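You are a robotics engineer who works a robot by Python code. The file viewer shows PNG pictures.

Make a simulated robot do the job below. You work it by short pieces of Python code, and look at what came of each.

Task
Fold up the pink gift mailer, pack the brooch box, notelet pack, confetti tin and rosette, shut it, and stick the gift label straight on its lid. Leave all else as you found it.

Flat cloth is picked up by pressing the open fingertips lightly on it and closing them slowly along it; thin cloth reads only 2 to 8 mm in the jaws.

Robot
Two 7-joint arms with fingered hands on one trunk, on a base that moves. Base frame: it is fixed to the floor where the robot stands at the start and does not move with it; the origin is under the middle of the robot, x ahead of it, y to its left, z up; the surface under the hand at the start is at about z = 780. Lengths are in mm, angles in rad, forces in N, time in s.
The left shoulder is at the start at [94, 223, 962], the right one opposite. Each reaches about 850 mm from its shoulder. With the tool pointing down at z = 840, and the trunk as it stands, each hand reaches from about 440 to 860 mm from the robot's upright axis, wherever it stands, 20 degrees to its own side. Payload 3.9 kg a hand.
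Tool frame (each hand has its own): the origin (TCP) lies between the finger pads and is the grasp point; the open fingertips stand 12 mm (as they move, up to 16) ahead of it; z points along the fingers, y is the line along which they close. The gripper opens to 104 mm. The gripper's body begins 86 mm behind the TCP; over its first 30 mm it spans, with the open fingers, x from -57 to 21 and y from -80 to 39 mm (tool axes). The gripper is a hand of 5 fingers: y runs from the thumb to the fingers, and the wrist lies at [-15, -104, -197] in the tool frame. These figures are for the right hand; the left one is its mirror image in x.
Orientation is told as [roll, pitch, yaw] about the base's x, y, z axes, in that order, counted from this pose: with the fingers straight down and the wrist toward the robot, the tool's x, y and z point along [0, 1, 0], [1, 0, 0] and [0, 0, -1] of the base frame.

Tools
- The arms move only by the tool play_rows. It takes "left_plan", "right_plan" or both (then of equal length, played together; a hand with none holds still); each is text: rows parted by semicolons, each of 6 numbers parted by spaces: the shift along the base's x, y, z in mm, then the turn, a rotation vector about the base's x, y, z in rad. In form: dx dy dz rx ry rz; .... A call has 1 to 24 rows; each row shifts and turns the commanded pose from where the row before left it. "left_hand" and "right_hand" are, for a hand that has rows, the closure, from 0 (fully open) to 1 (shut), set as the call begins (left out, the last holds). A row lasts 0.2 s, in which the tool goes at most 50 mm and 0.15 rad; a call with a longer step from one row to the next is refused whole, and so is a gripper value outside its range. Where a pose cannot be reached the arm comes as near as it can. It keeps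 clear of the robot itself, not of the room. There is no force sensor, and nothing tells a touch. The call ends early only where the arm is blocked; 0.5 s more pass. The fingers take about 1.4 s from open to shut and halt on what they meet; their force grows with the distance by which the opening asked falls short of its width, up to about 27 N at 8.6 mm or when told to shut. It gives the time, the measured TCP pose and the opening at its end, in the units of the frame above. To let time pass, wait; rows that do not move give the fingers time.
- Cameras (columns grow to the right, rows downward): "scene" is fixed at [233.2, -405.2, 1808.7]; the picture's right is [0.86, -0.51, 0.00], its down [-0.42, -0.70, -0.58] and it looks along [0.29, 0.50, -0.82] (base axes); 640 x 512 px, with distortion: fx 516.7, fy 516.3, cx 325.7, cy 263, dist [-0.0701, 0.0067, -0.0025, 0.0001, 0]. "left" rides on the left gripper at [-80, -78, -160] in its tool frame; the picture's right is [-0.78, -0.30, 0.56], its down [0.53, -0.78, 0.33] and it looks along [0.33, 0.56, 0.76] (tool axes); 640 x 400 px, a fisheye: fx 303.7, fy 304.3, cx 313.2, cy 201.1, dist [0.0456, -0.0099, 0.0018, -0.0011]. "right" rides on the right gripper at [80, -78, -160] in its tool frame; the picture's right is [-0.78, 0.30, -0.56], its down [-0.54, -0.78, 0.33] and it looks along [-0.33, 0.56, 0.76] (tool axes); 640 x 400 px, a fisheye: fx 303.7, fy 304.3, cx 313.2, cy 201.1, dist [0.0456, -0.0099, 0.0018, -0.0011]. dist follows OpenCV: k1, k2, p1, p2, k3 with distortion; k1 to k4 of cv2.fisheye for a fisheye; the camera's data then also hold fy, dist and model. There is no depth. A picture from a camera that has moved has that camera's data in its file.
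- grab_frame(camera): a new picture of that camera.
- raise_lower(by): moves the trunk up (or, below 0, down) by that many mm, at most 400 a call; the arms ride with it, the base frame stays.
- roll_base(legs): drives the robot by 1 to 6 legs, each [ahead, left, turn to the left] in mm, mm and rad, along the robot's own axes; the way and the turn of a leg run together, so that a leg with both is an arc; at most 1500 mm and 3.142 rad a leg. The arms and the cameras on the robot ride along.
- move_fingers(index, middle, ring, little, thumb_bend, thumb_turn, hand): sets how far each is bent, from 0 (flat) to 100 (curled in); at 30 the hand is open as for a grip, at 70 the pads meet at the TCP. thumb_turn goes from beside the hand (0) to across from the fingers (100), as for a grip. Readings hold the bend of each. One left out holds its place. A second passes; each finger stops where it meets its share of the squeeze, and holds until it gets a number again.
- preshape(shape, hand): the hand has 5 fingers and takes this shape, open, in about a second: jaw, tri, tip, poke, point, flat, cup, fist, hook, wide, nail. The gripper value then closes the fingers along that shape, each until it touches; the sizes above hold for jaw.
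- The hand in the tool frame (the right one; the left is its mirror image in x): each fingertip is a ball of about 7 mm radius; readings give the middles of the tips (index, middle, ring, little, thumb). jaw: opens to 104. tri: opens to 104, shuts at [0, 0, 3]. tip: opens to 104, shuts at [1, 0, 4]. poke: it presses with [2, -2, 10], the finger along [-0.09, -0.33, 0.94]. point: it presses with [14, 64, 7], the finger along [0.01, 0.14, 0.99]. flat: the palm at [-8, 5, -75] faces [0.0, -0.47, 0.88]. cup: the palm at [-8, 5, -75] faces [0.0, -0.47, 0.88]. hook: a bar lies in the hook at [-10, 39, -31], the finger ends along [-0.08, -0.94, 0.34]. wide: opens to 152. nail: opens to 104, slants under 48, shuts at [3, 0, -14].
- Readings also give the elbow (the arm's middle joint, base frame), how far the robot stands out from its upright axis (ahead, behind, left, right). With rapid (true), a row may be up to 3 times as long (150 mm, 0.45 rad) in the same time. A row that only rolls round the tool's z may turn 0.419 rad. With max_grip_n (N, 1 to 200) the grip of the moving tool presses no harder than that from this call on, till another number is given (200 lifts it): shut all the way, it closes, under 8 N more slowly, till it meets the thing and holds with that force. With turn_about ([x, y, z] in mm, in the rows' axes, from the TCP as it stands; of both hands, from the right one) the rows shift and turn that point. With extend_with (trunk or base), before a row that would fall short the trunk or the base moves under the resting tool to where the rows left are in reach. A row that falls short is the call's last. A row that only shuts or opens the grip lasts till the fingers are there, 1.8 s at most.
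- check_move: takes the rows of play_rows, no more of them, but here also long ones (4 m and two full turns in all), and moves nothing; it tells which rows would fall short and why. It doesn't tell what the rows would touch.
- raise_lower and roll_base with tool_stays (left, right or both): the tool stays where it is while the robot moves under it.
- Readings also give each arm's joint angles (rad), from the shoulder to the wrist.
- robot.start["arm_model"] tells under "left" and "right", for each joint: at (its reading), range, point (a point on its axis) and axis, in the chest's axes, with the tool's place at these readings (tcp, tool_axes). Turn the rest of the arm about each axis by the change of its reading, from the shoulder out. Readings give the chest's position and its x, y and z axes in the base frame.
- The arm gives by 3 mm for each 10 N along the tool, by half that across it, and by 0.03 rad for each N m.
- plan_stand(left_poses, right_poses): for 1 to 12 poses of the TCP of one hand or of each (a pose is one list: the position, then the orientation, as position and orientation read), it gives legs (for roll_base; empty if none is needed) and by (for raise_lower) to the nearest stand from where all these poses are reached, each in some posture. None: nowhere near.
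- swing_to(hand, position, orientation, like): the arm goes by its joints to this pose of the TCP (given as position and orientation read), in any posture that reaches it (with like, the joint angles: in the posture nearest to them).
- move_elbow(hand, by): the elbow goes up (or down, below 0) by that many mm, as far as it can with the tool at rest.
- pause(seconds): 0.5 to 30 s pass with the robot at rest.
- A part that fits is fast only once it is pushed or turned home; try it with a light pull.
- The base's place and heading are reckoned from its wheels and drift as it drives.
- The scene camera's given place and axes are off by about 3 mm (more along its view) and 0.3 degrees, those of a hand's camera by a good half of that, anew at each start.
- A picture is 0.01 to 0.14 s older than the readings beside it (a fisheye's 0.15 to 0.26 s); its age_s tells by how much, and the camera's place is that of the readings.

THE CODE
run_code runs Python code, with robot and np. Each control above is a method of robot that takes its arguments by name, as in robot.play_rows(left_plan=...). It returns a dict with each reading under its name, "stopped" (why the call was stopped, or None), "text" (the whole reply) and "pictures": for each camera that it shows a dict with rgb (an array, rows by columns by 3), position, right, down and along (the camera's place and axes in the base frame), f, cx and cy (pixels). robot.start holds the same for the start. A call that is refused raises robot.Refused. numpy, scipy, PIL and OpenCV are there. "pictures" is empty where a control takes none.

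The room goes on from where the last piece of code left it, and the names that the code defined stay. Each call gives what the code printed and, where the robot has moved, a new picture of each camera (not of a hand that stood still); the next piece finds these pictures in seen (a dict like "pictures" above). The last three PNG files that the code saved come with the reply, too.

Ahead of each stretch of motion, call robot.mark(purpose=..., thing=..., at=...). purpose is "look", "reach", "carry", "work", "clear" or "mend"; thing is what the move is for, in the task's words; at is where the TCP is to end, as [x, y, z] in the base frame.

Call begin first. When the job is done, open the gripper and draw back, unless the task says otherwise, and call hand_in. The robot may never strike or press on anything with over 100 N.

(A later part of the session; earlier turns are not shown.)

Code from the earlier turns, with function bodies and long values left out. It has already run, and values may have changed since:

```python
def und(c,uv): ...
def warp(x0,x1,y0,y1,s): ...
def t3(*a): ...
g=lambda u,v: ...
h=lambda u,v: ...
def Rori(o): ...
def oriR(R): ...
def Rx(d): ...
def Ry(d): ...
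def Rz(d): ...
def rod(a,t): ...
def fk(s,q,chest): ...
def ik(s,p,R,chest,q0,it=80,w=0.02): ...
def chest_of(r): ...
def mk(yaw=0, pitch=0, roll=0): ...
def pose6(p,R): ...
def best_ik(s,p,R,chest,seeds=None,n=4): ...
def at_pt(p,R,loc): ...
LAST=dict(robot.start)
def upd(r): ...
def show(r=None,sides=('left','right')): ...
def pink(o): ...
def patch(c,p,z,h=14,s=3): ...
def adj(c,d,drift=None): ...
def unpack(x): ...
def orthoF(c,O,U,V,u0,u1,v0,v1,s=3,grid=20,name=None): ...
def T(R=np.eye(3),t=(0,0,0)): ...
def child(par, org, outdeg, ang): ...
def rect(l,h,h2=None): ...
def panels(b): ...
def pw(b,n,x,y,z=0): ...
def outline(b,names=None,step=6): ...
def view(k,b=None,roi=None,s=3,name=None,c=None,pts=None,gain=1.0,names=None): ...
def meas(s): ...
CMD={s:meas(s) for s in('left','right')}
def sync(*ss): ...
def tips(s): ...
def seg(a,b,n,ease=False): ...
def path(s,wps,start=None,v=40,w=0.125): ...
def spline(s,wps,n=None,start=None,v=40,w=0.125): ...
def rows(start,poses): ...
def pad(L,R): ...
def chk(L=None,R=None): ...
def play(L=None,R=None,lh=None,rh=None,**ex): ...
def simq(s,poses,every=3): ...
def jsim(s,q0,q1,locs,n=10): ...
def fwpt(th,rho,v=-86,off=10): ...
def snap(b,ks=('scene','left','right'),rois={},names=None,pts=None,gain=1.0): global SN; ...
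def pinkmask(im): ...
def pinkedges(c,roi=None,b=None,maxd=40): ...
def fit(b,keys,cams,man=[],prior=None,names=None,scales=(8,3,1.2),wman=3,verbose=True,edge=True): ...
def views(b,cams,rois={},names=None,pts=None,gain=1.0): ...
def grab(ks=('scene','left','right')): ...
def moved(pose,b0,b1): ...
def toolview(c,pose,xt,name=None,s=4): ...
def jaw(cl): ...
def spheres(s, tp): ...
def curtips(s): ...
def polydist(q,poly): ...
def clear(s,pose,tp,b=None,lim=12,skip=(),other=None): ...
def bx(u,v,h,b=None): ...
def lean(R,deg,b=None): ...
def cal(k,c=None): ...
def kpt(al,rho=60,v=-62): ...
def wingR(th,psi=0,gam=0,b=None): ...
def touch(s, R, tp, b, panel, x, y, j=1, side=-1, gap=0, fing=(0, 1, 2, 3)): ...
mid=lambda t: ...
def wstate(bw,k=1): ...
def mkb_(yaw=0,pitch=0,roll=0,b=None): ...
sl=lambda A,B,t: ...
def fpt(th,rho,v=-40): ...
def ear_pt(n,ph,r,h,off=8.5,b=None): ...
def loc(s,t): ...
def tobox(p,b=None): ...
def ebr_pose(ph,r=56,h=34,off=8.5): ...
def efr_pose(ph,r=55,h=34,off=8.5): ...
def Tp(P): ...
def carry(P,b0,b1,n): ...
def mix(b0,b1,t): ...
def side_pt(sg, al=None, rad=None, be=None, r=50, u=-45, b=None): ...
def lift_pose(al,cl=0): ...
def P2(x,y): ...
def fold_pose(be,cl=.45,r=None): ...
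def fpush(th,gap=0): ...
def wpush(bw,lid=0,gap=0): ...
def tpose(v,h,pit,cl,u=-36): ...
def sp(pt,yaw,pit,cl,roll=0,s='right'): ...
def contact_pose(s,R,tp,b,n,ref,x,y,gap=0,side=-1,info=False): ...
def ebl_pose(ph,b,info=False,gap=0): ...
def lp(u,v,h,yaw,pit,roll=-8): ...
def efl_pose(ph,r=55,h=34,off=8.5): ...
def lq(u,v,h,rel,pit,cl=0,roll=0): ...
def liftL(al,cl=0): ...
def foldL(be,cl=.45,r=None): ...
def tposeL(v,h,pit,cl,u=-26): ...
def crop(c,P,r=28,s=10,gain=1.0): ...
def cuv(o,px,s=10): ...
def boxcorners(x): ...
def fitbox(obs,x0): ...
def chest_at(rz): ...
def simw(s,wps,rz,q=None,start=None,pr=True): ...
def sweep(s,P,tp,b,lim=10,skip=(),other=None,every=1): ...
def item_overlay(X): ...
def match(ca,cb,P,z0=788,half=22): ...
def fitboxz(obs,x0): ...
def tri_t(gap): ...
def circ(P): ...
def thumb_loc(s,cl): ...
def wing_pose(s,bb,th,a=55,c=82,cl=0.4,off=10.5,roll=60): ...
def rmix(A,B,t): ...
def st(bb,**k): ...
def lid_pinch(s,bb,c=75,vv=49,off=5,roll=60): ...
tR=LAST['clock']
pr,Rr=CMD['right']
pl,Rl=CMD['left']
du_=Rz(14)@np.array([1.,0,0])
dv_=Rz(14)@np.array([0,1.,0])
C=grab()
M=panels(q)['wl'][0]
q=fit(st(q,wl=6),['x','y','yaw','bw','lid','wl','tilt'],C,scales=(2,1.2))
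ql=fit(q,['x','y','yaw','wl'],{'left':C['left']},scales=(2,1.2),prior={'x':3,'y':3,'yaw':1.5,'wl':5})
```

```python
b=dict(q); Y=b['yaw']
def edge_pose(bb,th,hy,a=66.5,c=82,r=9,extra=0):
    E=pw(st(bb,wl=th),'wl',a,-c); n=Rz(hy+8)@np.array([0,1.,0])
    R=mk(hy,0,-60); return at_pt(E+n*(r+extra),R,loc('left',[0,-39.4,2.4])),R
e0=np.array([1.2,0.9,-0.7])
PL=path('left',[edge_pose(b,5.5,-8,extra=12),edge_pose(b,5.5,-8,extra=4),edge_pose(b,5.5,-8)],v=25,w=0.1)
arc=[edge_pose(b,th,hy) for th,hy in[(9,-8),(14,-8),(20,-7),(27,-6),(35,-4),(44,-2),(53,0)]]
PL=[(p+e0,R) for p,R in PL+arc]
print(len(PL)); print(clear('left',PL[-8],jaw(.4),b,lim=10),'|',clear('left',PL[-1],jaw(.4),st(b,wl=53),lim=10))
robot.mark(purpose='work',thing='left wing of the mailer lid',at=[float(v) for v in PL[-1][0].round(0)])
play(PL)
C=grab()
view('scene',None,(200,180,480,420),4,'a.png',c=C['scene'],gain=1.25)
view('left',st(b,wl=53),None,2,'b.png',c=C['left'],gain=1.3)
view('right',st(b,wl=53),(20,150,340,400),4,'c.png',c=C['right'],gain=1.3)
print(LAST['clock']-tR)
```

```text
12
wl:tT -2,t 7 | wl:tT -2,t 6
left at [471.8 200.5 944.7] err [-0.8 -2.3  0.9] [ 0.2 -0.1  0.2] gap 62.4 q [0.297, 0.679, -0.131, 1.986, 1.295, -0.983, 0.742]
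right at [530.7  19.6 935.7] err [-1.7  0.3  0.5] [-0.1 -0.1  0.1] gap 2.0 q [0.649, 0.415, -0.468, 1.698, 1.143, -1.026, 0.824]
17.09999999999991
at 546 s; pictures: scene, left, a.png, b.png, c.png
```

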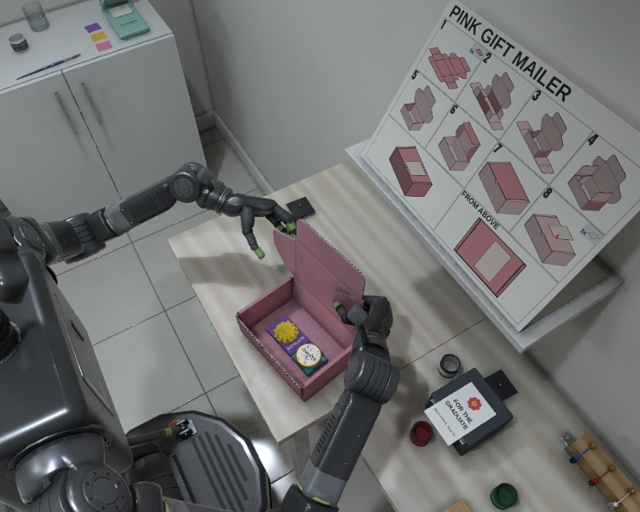

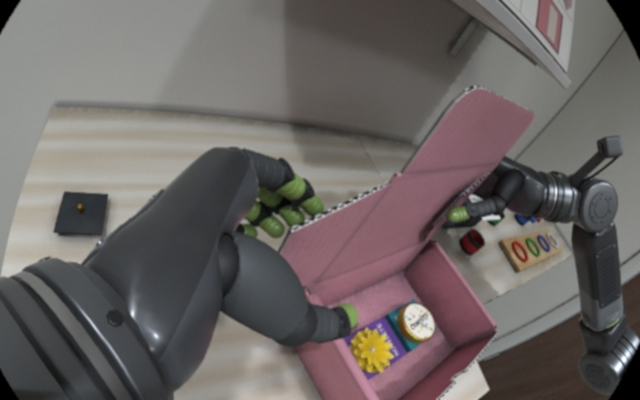

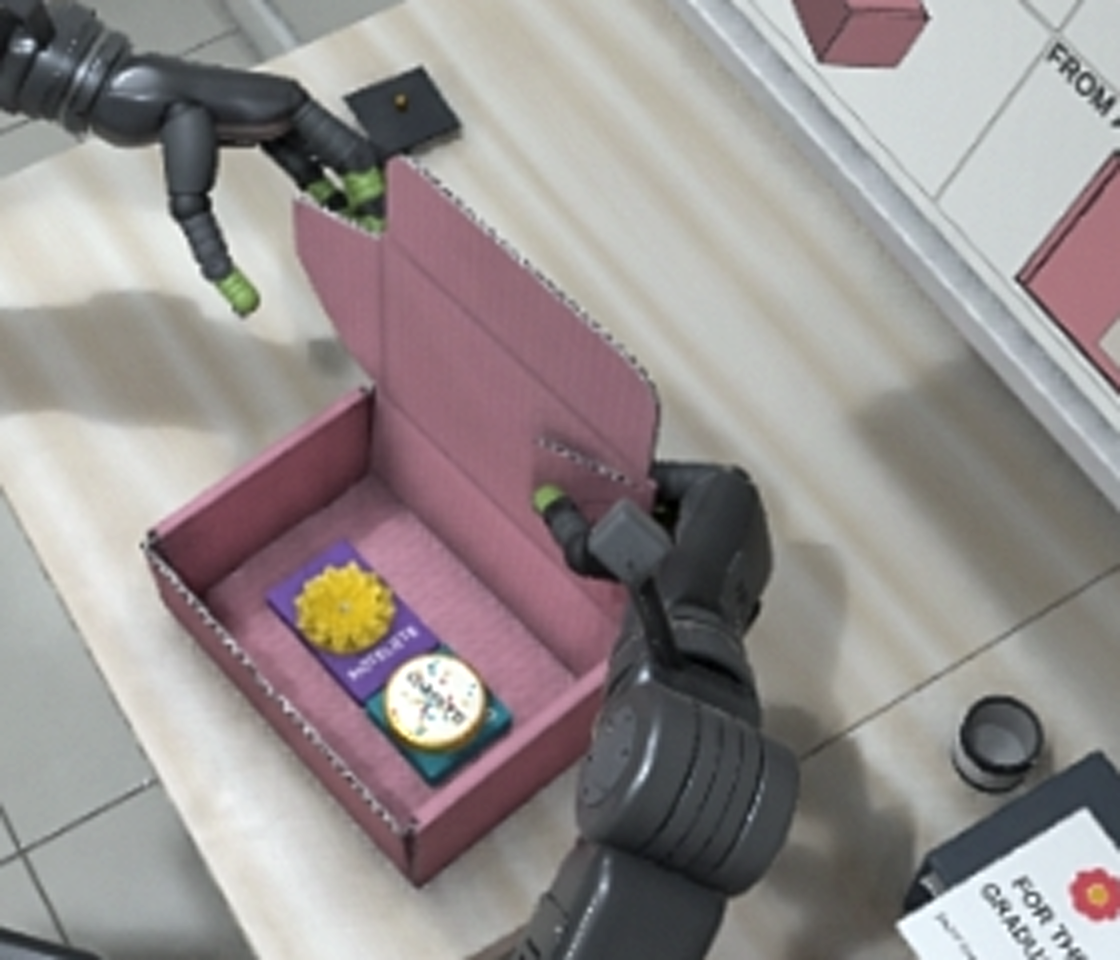

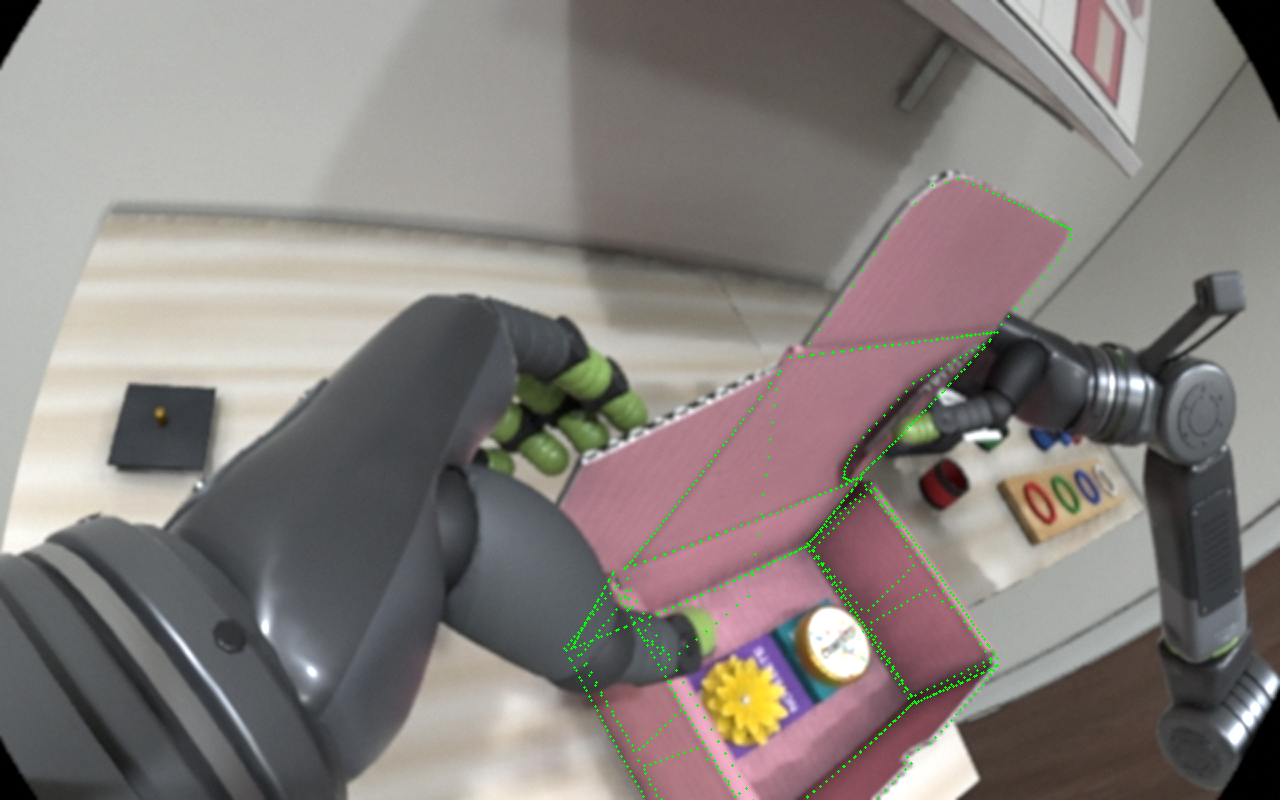

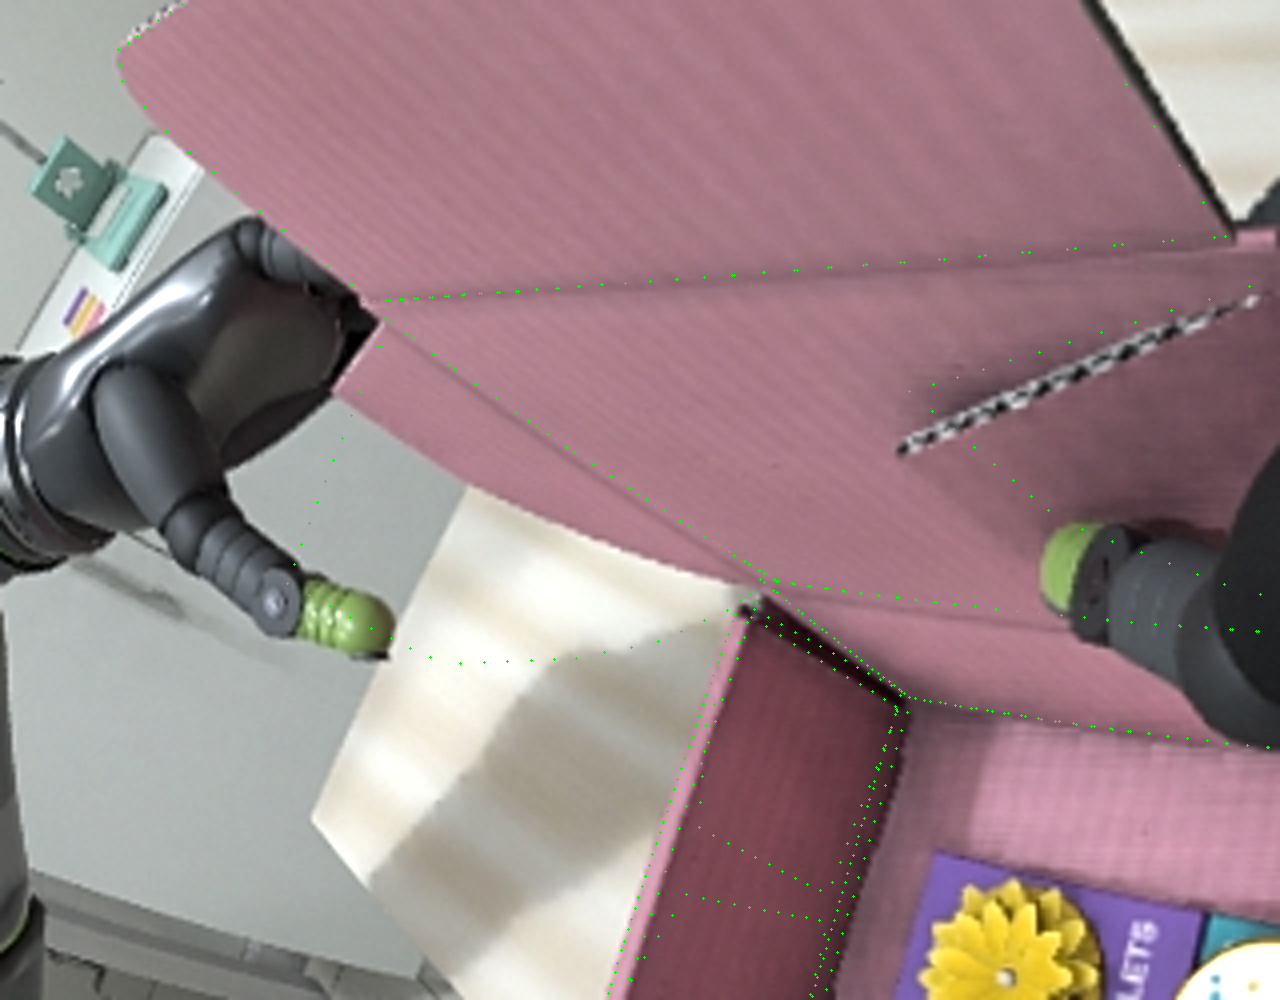

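```python
def wing_pinch(bb,th,dl=0,a=44,c=84,yo=0):
    P=pw(st(bb,wl=th),'wl',a,-c); R=mk(bb['yaw']+th+dl,0,-60)
    return at_pt(P,R,[0,yo,2.5]),R
P0w=wing_pinch(b,6)
print(tobox(CMD['left'][0],b).round(0),tobox(P0w[0],b).round(0),clear('left',P0w,jaw(.4),b,lim=10))
arc=[wing_pinch(b,th,dl) for th,dl in[(12,1),(19,2),(27,2),(36,1),(45,0),(55,-2),(65,-4),(75,-6),(85,-8),(95,-10),(104,-12),(112,-13)]]
for i in(3,7,11): print(clear('left',arc[i],jaw(.93),st(b,wl=[12,19,27,36,45,55,65,75,85,95,104,112][i]),lim=14,skip=('wl',),other=(meas('right'),curtips('right'))))
simq('left',path('left',[P0w]+arc,w=0.14))
robot.mark(purpose='reach',thing='left wing of the mailer lid',at=[float(v) for v in P0w[0].round(0)])
play(path('left',[P0w],w=0.12))
play([CMD['left']],lh=1.0,max_grip_n=14)
print(LAST['left_fingertips'],LAST['left_bend'])
C=grab()
q=fit(st(b,wl=8),['x','y','yaw','bw','lid','wl','tilt'],C,scales=(3,1.2))
view('left',q,None,2,'b.png',c=C['left'],gain=1.3)
view('right',q,(20,150,340,400),4,'c.png',c=C['right'],gain=1.3)
M=panels(q)['wl'][0]; print(((tips('left')-M[:3,3])@M[:3,:3]).round(1),LAST['clock']-tR)
```

```text
[ 74. 141. 161.] [ 82. 143. 162.] 



2 [ 0.2   0.6  -0.1   2.15  0.84 -0.96  1.13] 0.0 0.0 elb [ 82. 451. 886.] wr [ 327.  346. 1031.]
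5 [ 0.09  0.3  -0.17  2.37  0.12 -1.19  1.48] 0.1 0.0 elb [ 55. 364. 840.] wr [ 270.  267. 1031.]
8 [ 0.04 -0.05 -0.42  2.38 -0.66 -1.34  1.66] 0.0 0.0 elb [ 37. 243. 826.] wr [ 245.  164. 1032.]
11 [ 0.06 -0.34 -0.58  2.12 -1.29 -1.48  1.95] 0.1 0.0 elb [ 43. 149. 848.] wr [ 266.   59. 1032.]
14 [ 0.33 -0.38 -0.66  1.75 -1.45 -1.93  2.25] 0.0 0.0 elb [122. 136. 869.] wr [ 323.  -22. 1032.]
left at [477.4 203.7 944.6] err [-2.2 -2.4 -0.3] [ 0.  -0.1  0.3] gap 62.4 q [0.19, 0.583, -0.096, 2.166, 0.822, -0.974, 1.138]
right at [530.6  19.6 935.8] err [-1.8  0.3  0.6] [-0.1 -0.1  0.1] gap 2.0 q [0.649, 0.415, -0.468, 1.7, 1.141, -1.026, 0.826]
left at [477.5 203.6 944.2] err [-2.1 -2.5 -0.7] [ 0.2 -0.1  0. ] gap 1.8 q [0.19, 0.585, -0.096, 2.162, 0.827, -0.97, 1.131]
right at [530.6  19.8 936.2] err [-1.8  0.5  1. ] [-0.1 -0.1  0.1] gap 3.4 q [0.649, 0.415, -0.468, 1.7, 1.143, -1.025, 0.824]
[[-5.0, 7.7, 3.5], [11.3, 7.1, 3.7], [26.6, 5.1, -0.3], [43.6, 4.7, -12.4], [-0.5, -4.2, 1.9]] [70.0, 70.0, 71.0, 71.0, 70.0, 100.0]
{'x': 426.5, 'y': 49.0, 'yaw': 11.3, 'bw': 83.2, 'lid': 3.1, 'wl': 11.7, 'tilt': 0.6} n {'scene': 296, 'left': 421, 'right': 541} med 0.61
[[ 38.7 -87.2  -8.4]
 [ 46.5 -73.   -9.7]
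 [ 57.6 -61.5  -9.7]
 [ 76.4 -52.7 -11.9]
 [ 43.5 -83.2   2.8]] 21.899999999999977
at 551 s; pictures: scene, left, b.png, c.png
```

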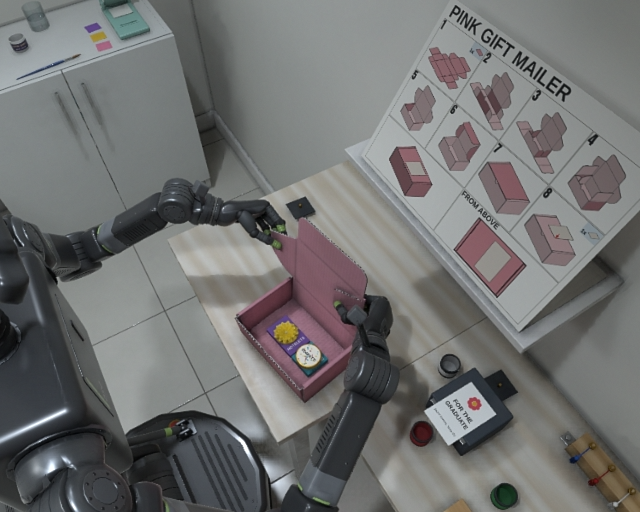

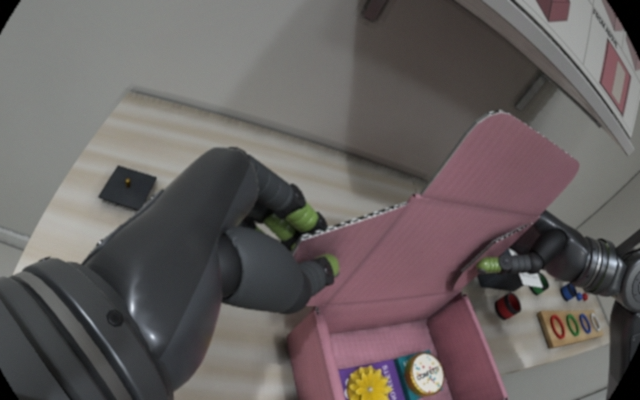

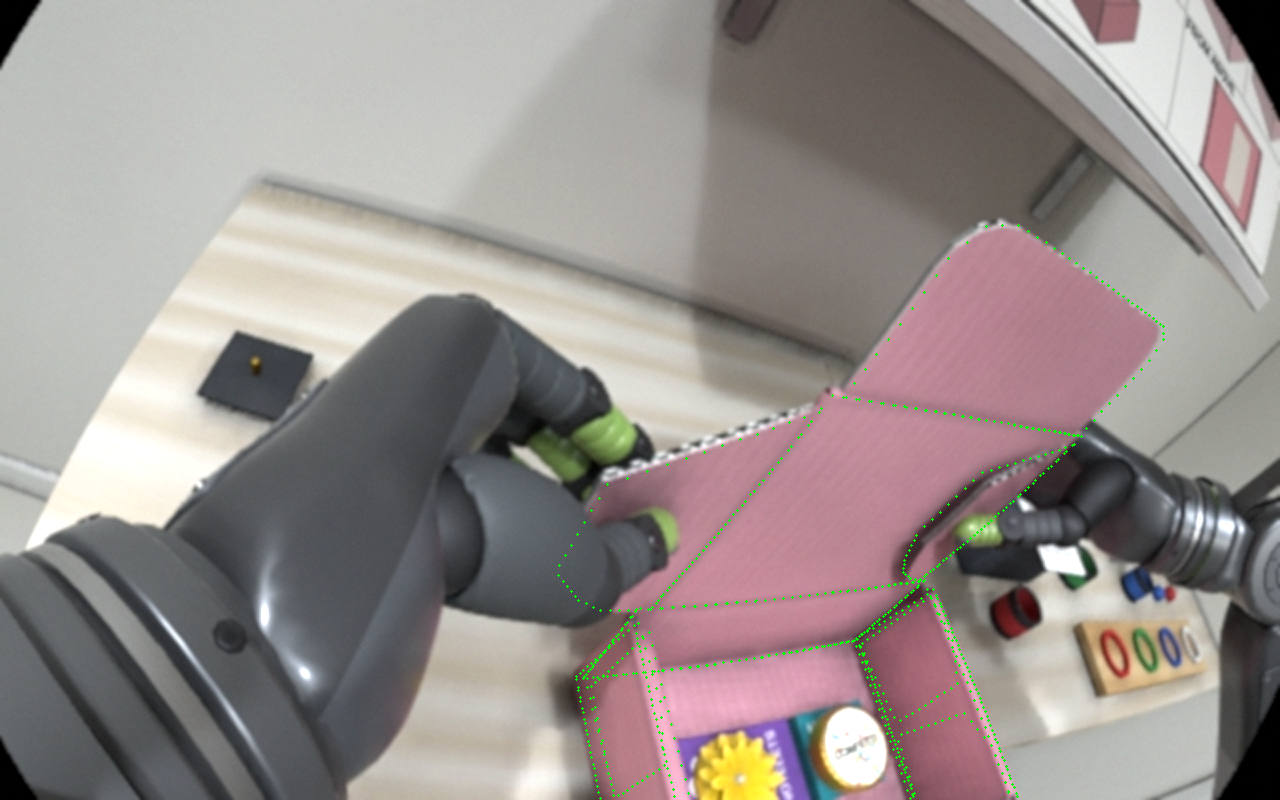

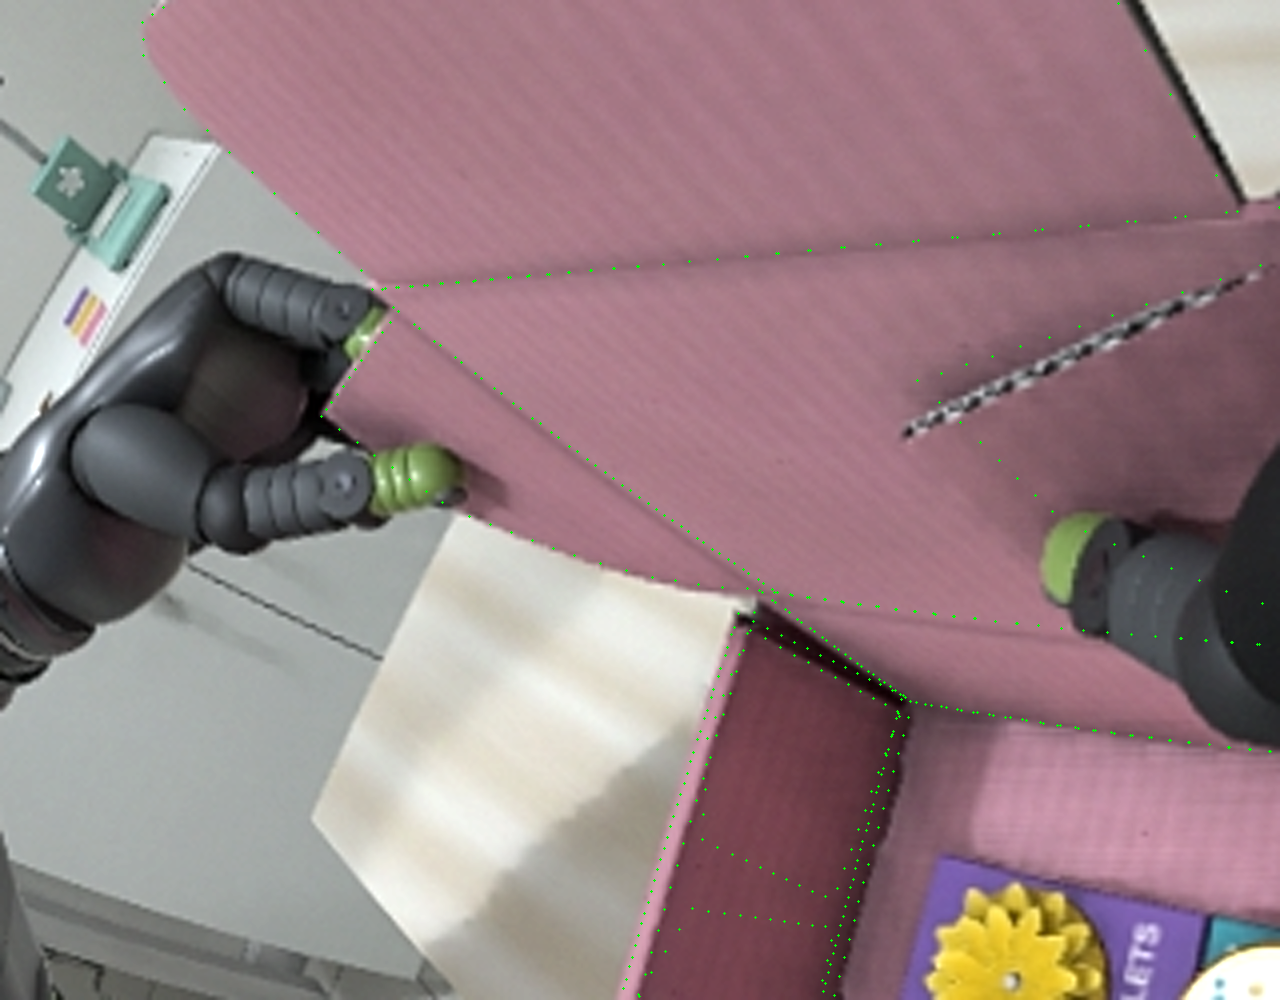

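```python
b=dict(q); th0=b['wl']
def wing_turn(th,dl):
    p,R=CMD['left']; M0=panels(b)['wl'][0]; M1=panels(st(b,wl=th))['wl'][0]; D=M1@np.linalg.inv(M0)
    pm=meas('left')[0]+R@[0,1,2.5]; pn=D[:3,:3]@pm+D[:3,3]
    Rn=Rz(dl)@D[:3,:3]@R
    return pn-Rn@[0,1,2.5]+(p-meas('left')[0])*0.7,Rn
sch=[(18,2),(25,2),(33,1),(42,-1),(52,-4),(62,-7),(72,-11),(82,-15),(92,-19),(101,-23),(110,-27)]
arc=[wing_turn(*s) for s in sch]
print([round(np.degrees(np.arctan2(R[1,1],R[0,1]))) for p,R in arc])
print(clear('left',arc[-1],jaw(.93),st(b,wl=110),lim=20,skip=('wl',),other=(meas('right'),curtips('right'))))
simq('left',arc,every=2); chk(arc)
```

```text
[25, 32, 39, 46, 53, 60, 66, 72, 78, 83, 88]

1 [ 0.13  0.41 -0.13  2.32  0.36 -1.13  1.39] 0.1 0.0 elb [ 65. 397. 854.] wr [ 286.  293. 1034.]
3 [ 0.1   0.21 -0.25  2.4  -0.1  -1.29  1.51] 0.0 0.0 elb [ 58. 332. 833.] wr [ 260.  236. 1037.]
5 [ 0.09  0.02 -0.42  2.39 -0.57 -1.41  1.61] 0.0 0.0 elb [ 54. 264. 826.] wr [ 249.  171. 1039.]
7 [ 0.1  -0.14 -0.56  2.28 -0.94 -1.49  1.71] 0.0 0.0 elb [ 57. 213. 831.] wr [ 252.  111. 1038.]
9 [ 0.14 -0.25 -0.63  2.12 -1.21 -1.57  1.84] 0.0 0.0 elb [ 67. 174. 841.] wr [ 268.   58. 1036.]
10 [ 0.17 -0.3  -0.64  2.04 -1.3  -1.62  1.9 ] 0.0 0.0 elb [ 75. 158. 848.] wr [ 279.   35. 1034.]
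every row is in reach
left fingertips at the last pose, as now bent (base frame): [[460.0, 148.0, 951.0], [451.0, 149.0, 937.0], [439.0, 148.0, 926.0], [420.0, 149.0, 919.0], [456.0, 135.0, 947.0]]
at 551 s; pictures: scene
```

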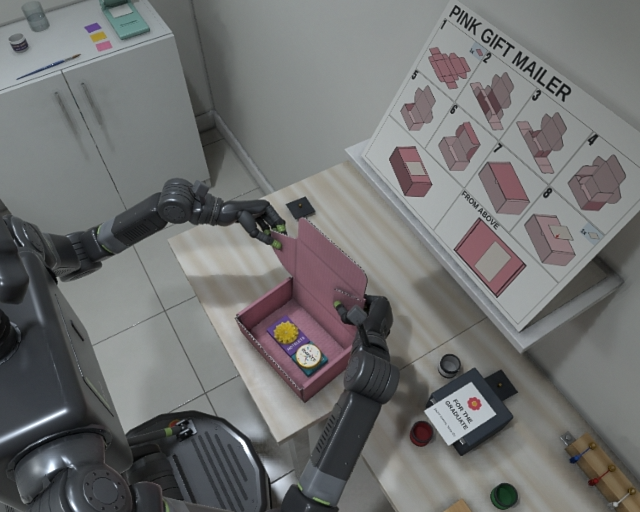

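```python
robot.mark(purpose='work',thing='left wing of the mailer lid',at=[float(v) for v in arc[-1][0].round(0)])
play(arc[:5])
C=grab()
q=fit(st(b,wl=50),['x','y','yaw','bw','lid','wl','tilt'],C,scales=(6,3,1.2))
view('scene',q,(200,180,480,420),4,'a.png',c=C['scene'],gain=1.25)
view('left',q,None,2,'b.png',c=C['left'],gain=1.3)
print(LAST['left_fingertips'],LAST['left_elbow'],LAST['clock']-tR)
```

```text
left at [453.  185.3 946.7] err [-2.7  0.2 -0. ] [ 0.5 -0.   0.5] gap 1.0 q [0.112, 0.169, -0.375, 2.424, -0.351, -1.395, 1.621]
right at [531.3  18.6 937.1] err [-1.1 -0.7  1.9] [-0.1 -0.1  0.2] gap 3.6 q [0.651, 0.417, -0.466, 1.698, 1.147, -1.028, 0.82]
{'x': 423.2, 'y': 42.5, 'yaw': 13.6, 'bw': 85.7, 'lid': 5.2, 'wl': 38.6, 'tilt': 5.5} n {'scene': 294, 'left': 314, 'right': 548} med 0.55
[[-5.0, 7.7, 3.5], [10.1, 6.7, 3.9], [27.3, 6.1, 1.3], [43.6, 4.7, -12.4], [0.5, -5.0, 1.9]] [64.0, 313.4, 832.9] 23.299999999999955
at 553 s; pictures: scene, left, a.png, b.png
```

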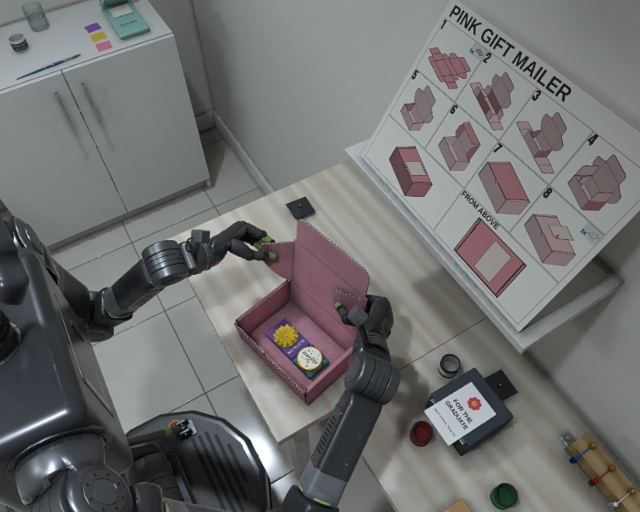

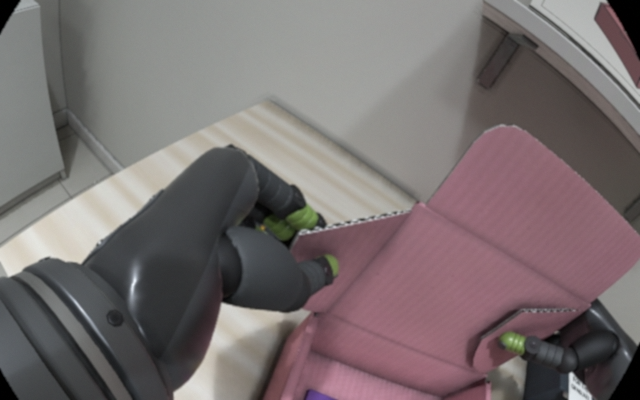

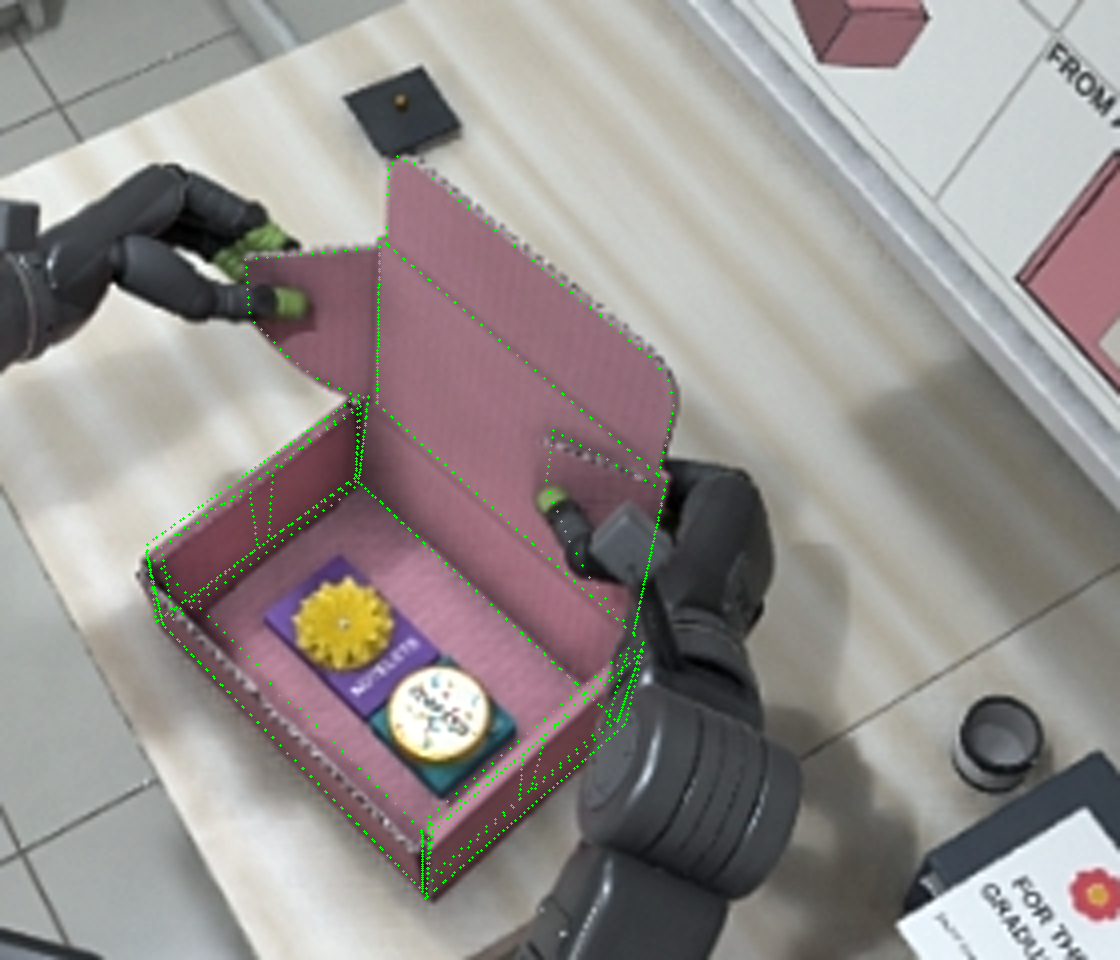

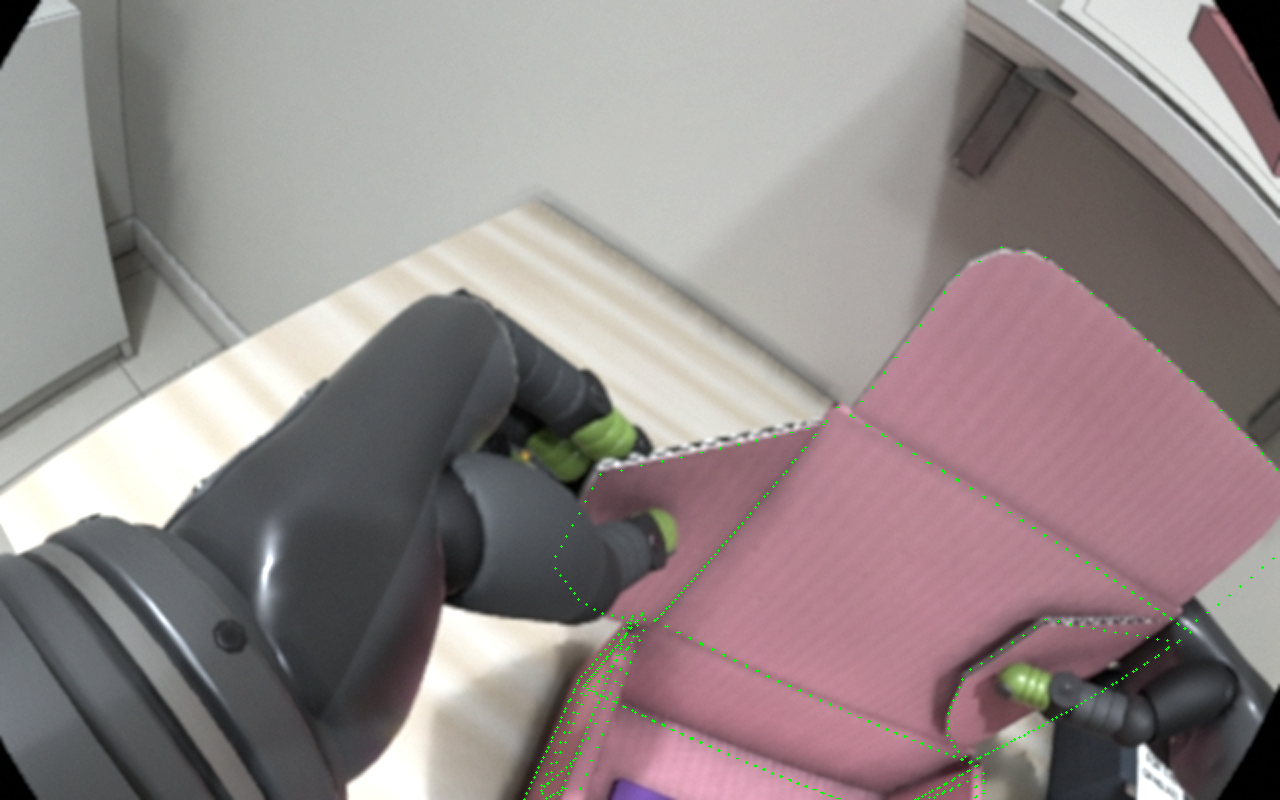

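```python
M=panels(q)['lid'][0]; print(((tips('right')-M[:3,3])@M[:3,:3]).round(1))
play(arc[5:])
C=grab()
q=fit(st(q,wl=100,tilt=2),['x','y','yaw','bw','lid','wl','tilt'],C,scales=(8,3,1.2))
view('scene',q,(200,180,480,420),4,'a.png',c=C['scene'],gain=1.25)
view('left',q,None,2,'b.png',c=C['left'],gain=1.3)
view('right',q,None,2,'c.png',c=C['right'],gain=1.3)
print(LAST['left_fingertips'],LAST['left_elbow'],LAST['clock']-tR)
M=panels(q)['lid'][0]; print(((tips('right')-M[:3,3])@M[:3,:3]).round(1))
M=panels(q)['wl'][0]; print(((tips('left')-M[:3,3])@M[:3,:3]).round(1))
```

```text
[[ 83.4 -42.8  -7.4]
 [ 67.9 -52.1  -6. ]
 [ 56.1 -64.2  -6.8]
 [ 48.3 -80.4  -7. ]
 [ 76.8 -45.7  13.4]]
left at [453.6 141.4 949. ] err [-1.7 -0.8  1.7] [ 0.  -0.3  0.9] gap 1.0 q [0.394, -0.058, -0.846, 2.04, -1.1, -1.967, 2.046]
right at [532.9  17.6 936.1] err [ 0.5 -1.7  0.9] [-0.1 -0.1  0.1] gap 3.8 q [0.649, 0.417, -0.466, 1.696, 1.145, -1.026, 0.819]
{'x': 432.5, 'y': 45.8, 'yaw': 11.8, 'bw': 89.0, 'lid': -1.2, 'wl': 102.8, 'tilt': 2.4} n {'scene': 252, 'left': 330, 'right': 596} med 0.82
[[-5.8, 10.4, 3.6], [11.2, 5.6, 2.5], [26.7, 2.3, -0.8], [43.6, 4.7, -12.4], [-0.8, -4.8, 2.3]] [147.4, 232.8, 850.9] 24.899999999999977
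[[ 81.5 -42.4  -9.1]
 [ 66.1 -51.8  -8. ]
 [ 54.2 -63.9  -9. ]
 [ 46.6 -80.   -9.8]
 [ 76.8 -44.6  11.3]]
[[ 33.8 -90.   -8.1]
 [ 43.5 -75.2  -9.1]
 [ 53.7 -62.9 -11.8]
 [ 68.9 -54.1 -22.7]
 [ 43.3 -84.6   3.7]]
at 554 s; pictures: scene, left, a.png, b.png, c.png
```

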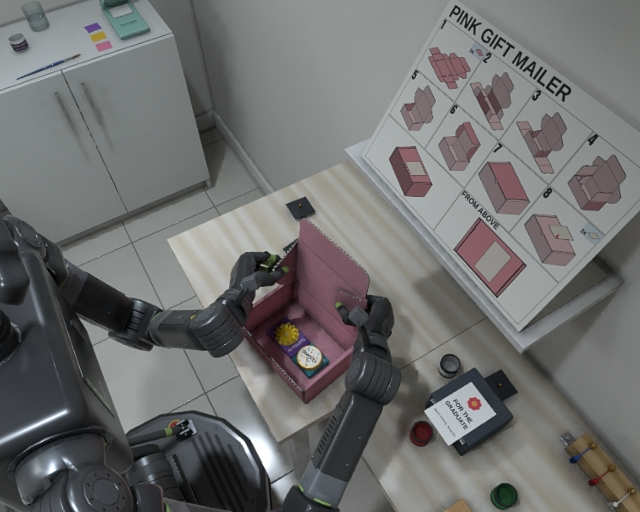

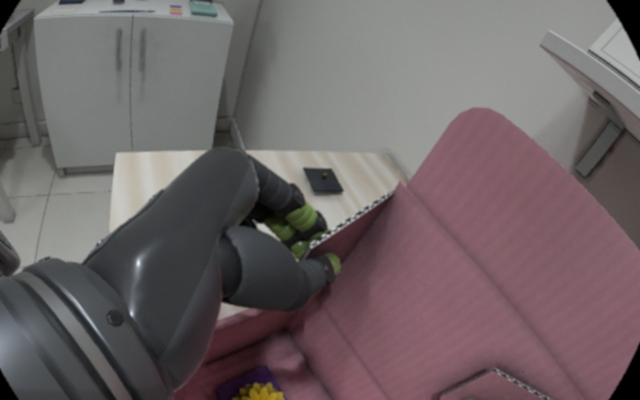

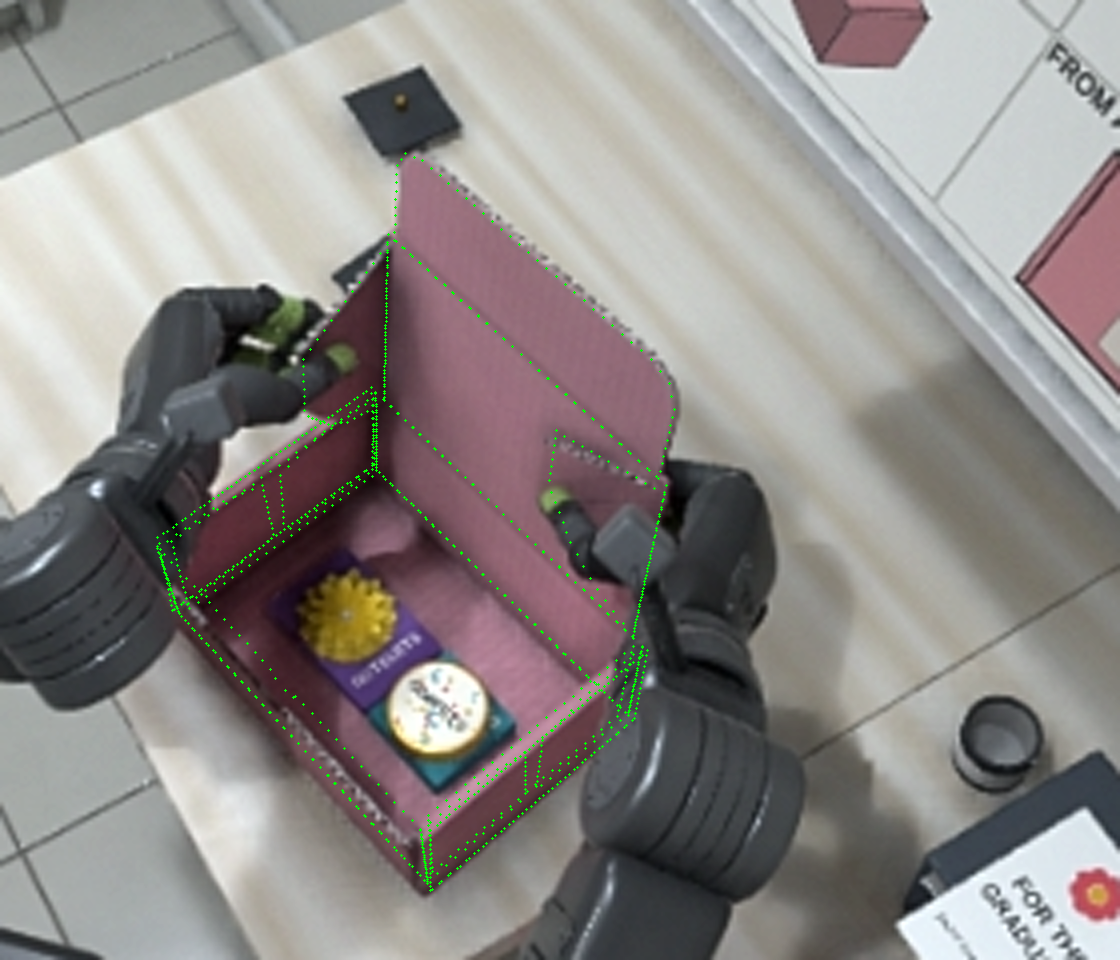

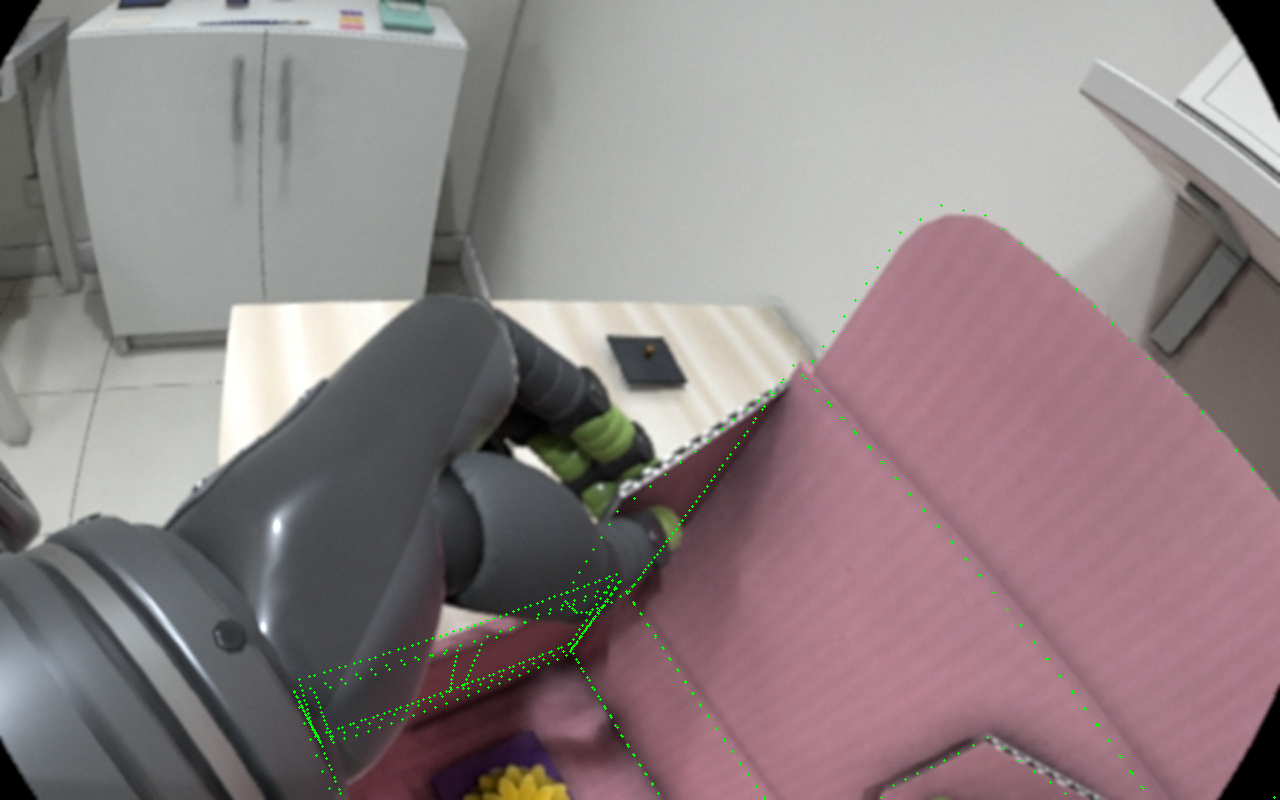

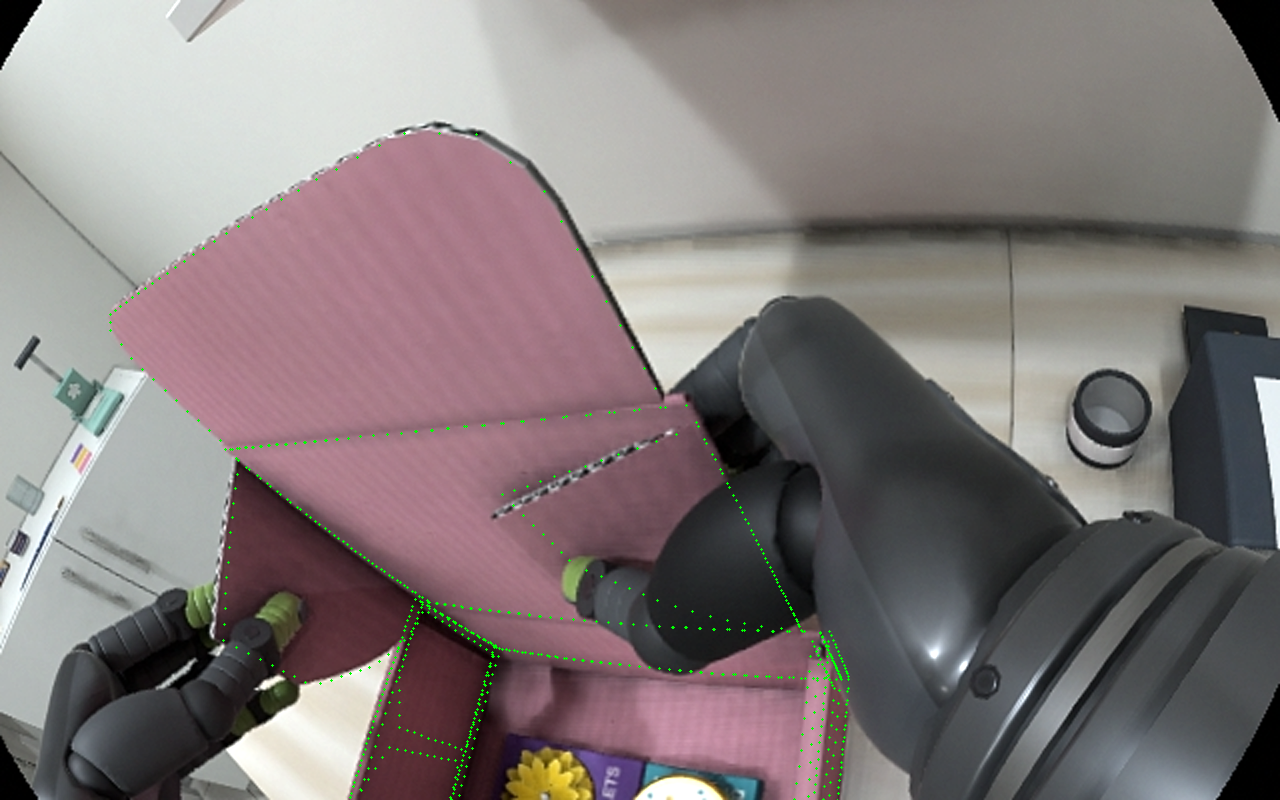

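```python
b=dict(q); Y=b['yaw']; bz=st(b,tilt=0)
upd(robot.pause(seconds=2))
def thumb_at(u,v,h,hy,cl=0.4,s='left'):
    R=mk(hy,0,-60 if s=='left' else 60); return at_pt(bx(u,v,h,bz),R,loc(s,[0,jaw(cl)[4][1],2.4])),R
p0,R0_=CMD['left']; hy0=np.degrees(np.arctan2(R0_[1,1],R0_[0,1]))
print(tobox(p0+R0_@[0,-39,2.4],bz).round(0),hy0)
PL=[(p0,R0_)]*2+spline('left',[thumb_at(-2,78,160,hy0-14),thumb_at(-18,135,158,52),thumb_at(0,180,156,25),thumb_at(46,182,154,2)],v=32,w=0.135)
print(len(PL))
sweep('left',PL[4:],jaw(.4),st(bz,wl=42),lim=12); simq('left',PL)
robot.mark(purpose='reach',thing='left wing of the mailer lid',at=[float(v) for v in PL[-1][0].round(0)])
play(PL,lh=0.4)
C=grab()
q=fit(st(b,wl=42,tilt=1),['x','y','yaw','bw','lid','wl','tilt'],C,scales=(8,3,1.2))
view('scene',q,(200,180,480,420),4,'a.png',c=C['scene'],gain=1.25)
view('left',q,None,2,'b.png',c=C['left'],gain=1.3)
print(LAST['left_elbow'],LAST['clock']-tR)
```

```text
[ 35.  52. 160.] 88.12765781129318
14
left 0 [417. 172. 943.] wl:iT 0,mT 2,i 3,m 8
2 [ 0.32  0.04 -0.83  2.19 -0.99 -1.88  2.04] 0.0 0.0 elb [120. 264. 841.] wr [ 248.   67. 1032.]
5 [ 0.14  0.41 -0.65  2.49 -0.53 -1.55  2.05] 3.2 0.2 elb [ 63. 385. 851.] wr [ 208.  184. 1026.]
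6 [ 0.08  0.56 -0.53  2.49 -0.33 -1.36  2.06] 14.3 0.5 elb [ 47. 430. 871.] wr [ 215.  225. 1018.]
7 [ 0.04  0.74 -0.42  2.49 -0.1  -1.17  2.07] 11.9 0.5 elb [ 36. 481. 907.] wr [ 220.  267. 1019.]
8 [-0.01  0.91 -0.32  2.49  0.08 -1.    2.07] 0.0 0.0 elb [ 28. 521. 949.] wr [ 223.  303. 1026.]
11 [ 0.27  1.26 -0.53  2.2   0.67 -0.39  1.76] 0.0 0.0 elb [  61.  575. 1052.] wr [ 292.  381. 1025.]
13 [ 0.92  1.25 -1.16  1.91  1.92 -0.29  0.55] 0.0 0.0 elb [ 118.  571. 1083.] wr [ 369.  411. 1023.]
left at [410.5 185.2 940.8] err [-68.8 -51.6   3.1] [-0.1 -0.1 58.8] gap 63.0 q [0.105, 0.365, -0.642, 2.506, -0.569, -1.545, 2.007]
right at [531.   21.3 936.3] err [-1.4  2.   1.1] [-0.1 -0.1  0.1] gap 3.5 q [0.649, 0.415, -0.468, 1.7, 1.141, -1.025, 0.824]
{'x': 425.6, 'y': 51.6, 'yaw': 10.1, 'bw': 83.4, 'lid': 4.7, 'wl': 55.6, 'tilt': 2.5} n {'scene': 298, 'left': 346, 'right': 579} med 0.53
[52.9, 374.1, 845.8] 30.699999999999932
at 560 s; pictures: scene, left, a.png, b.png
```

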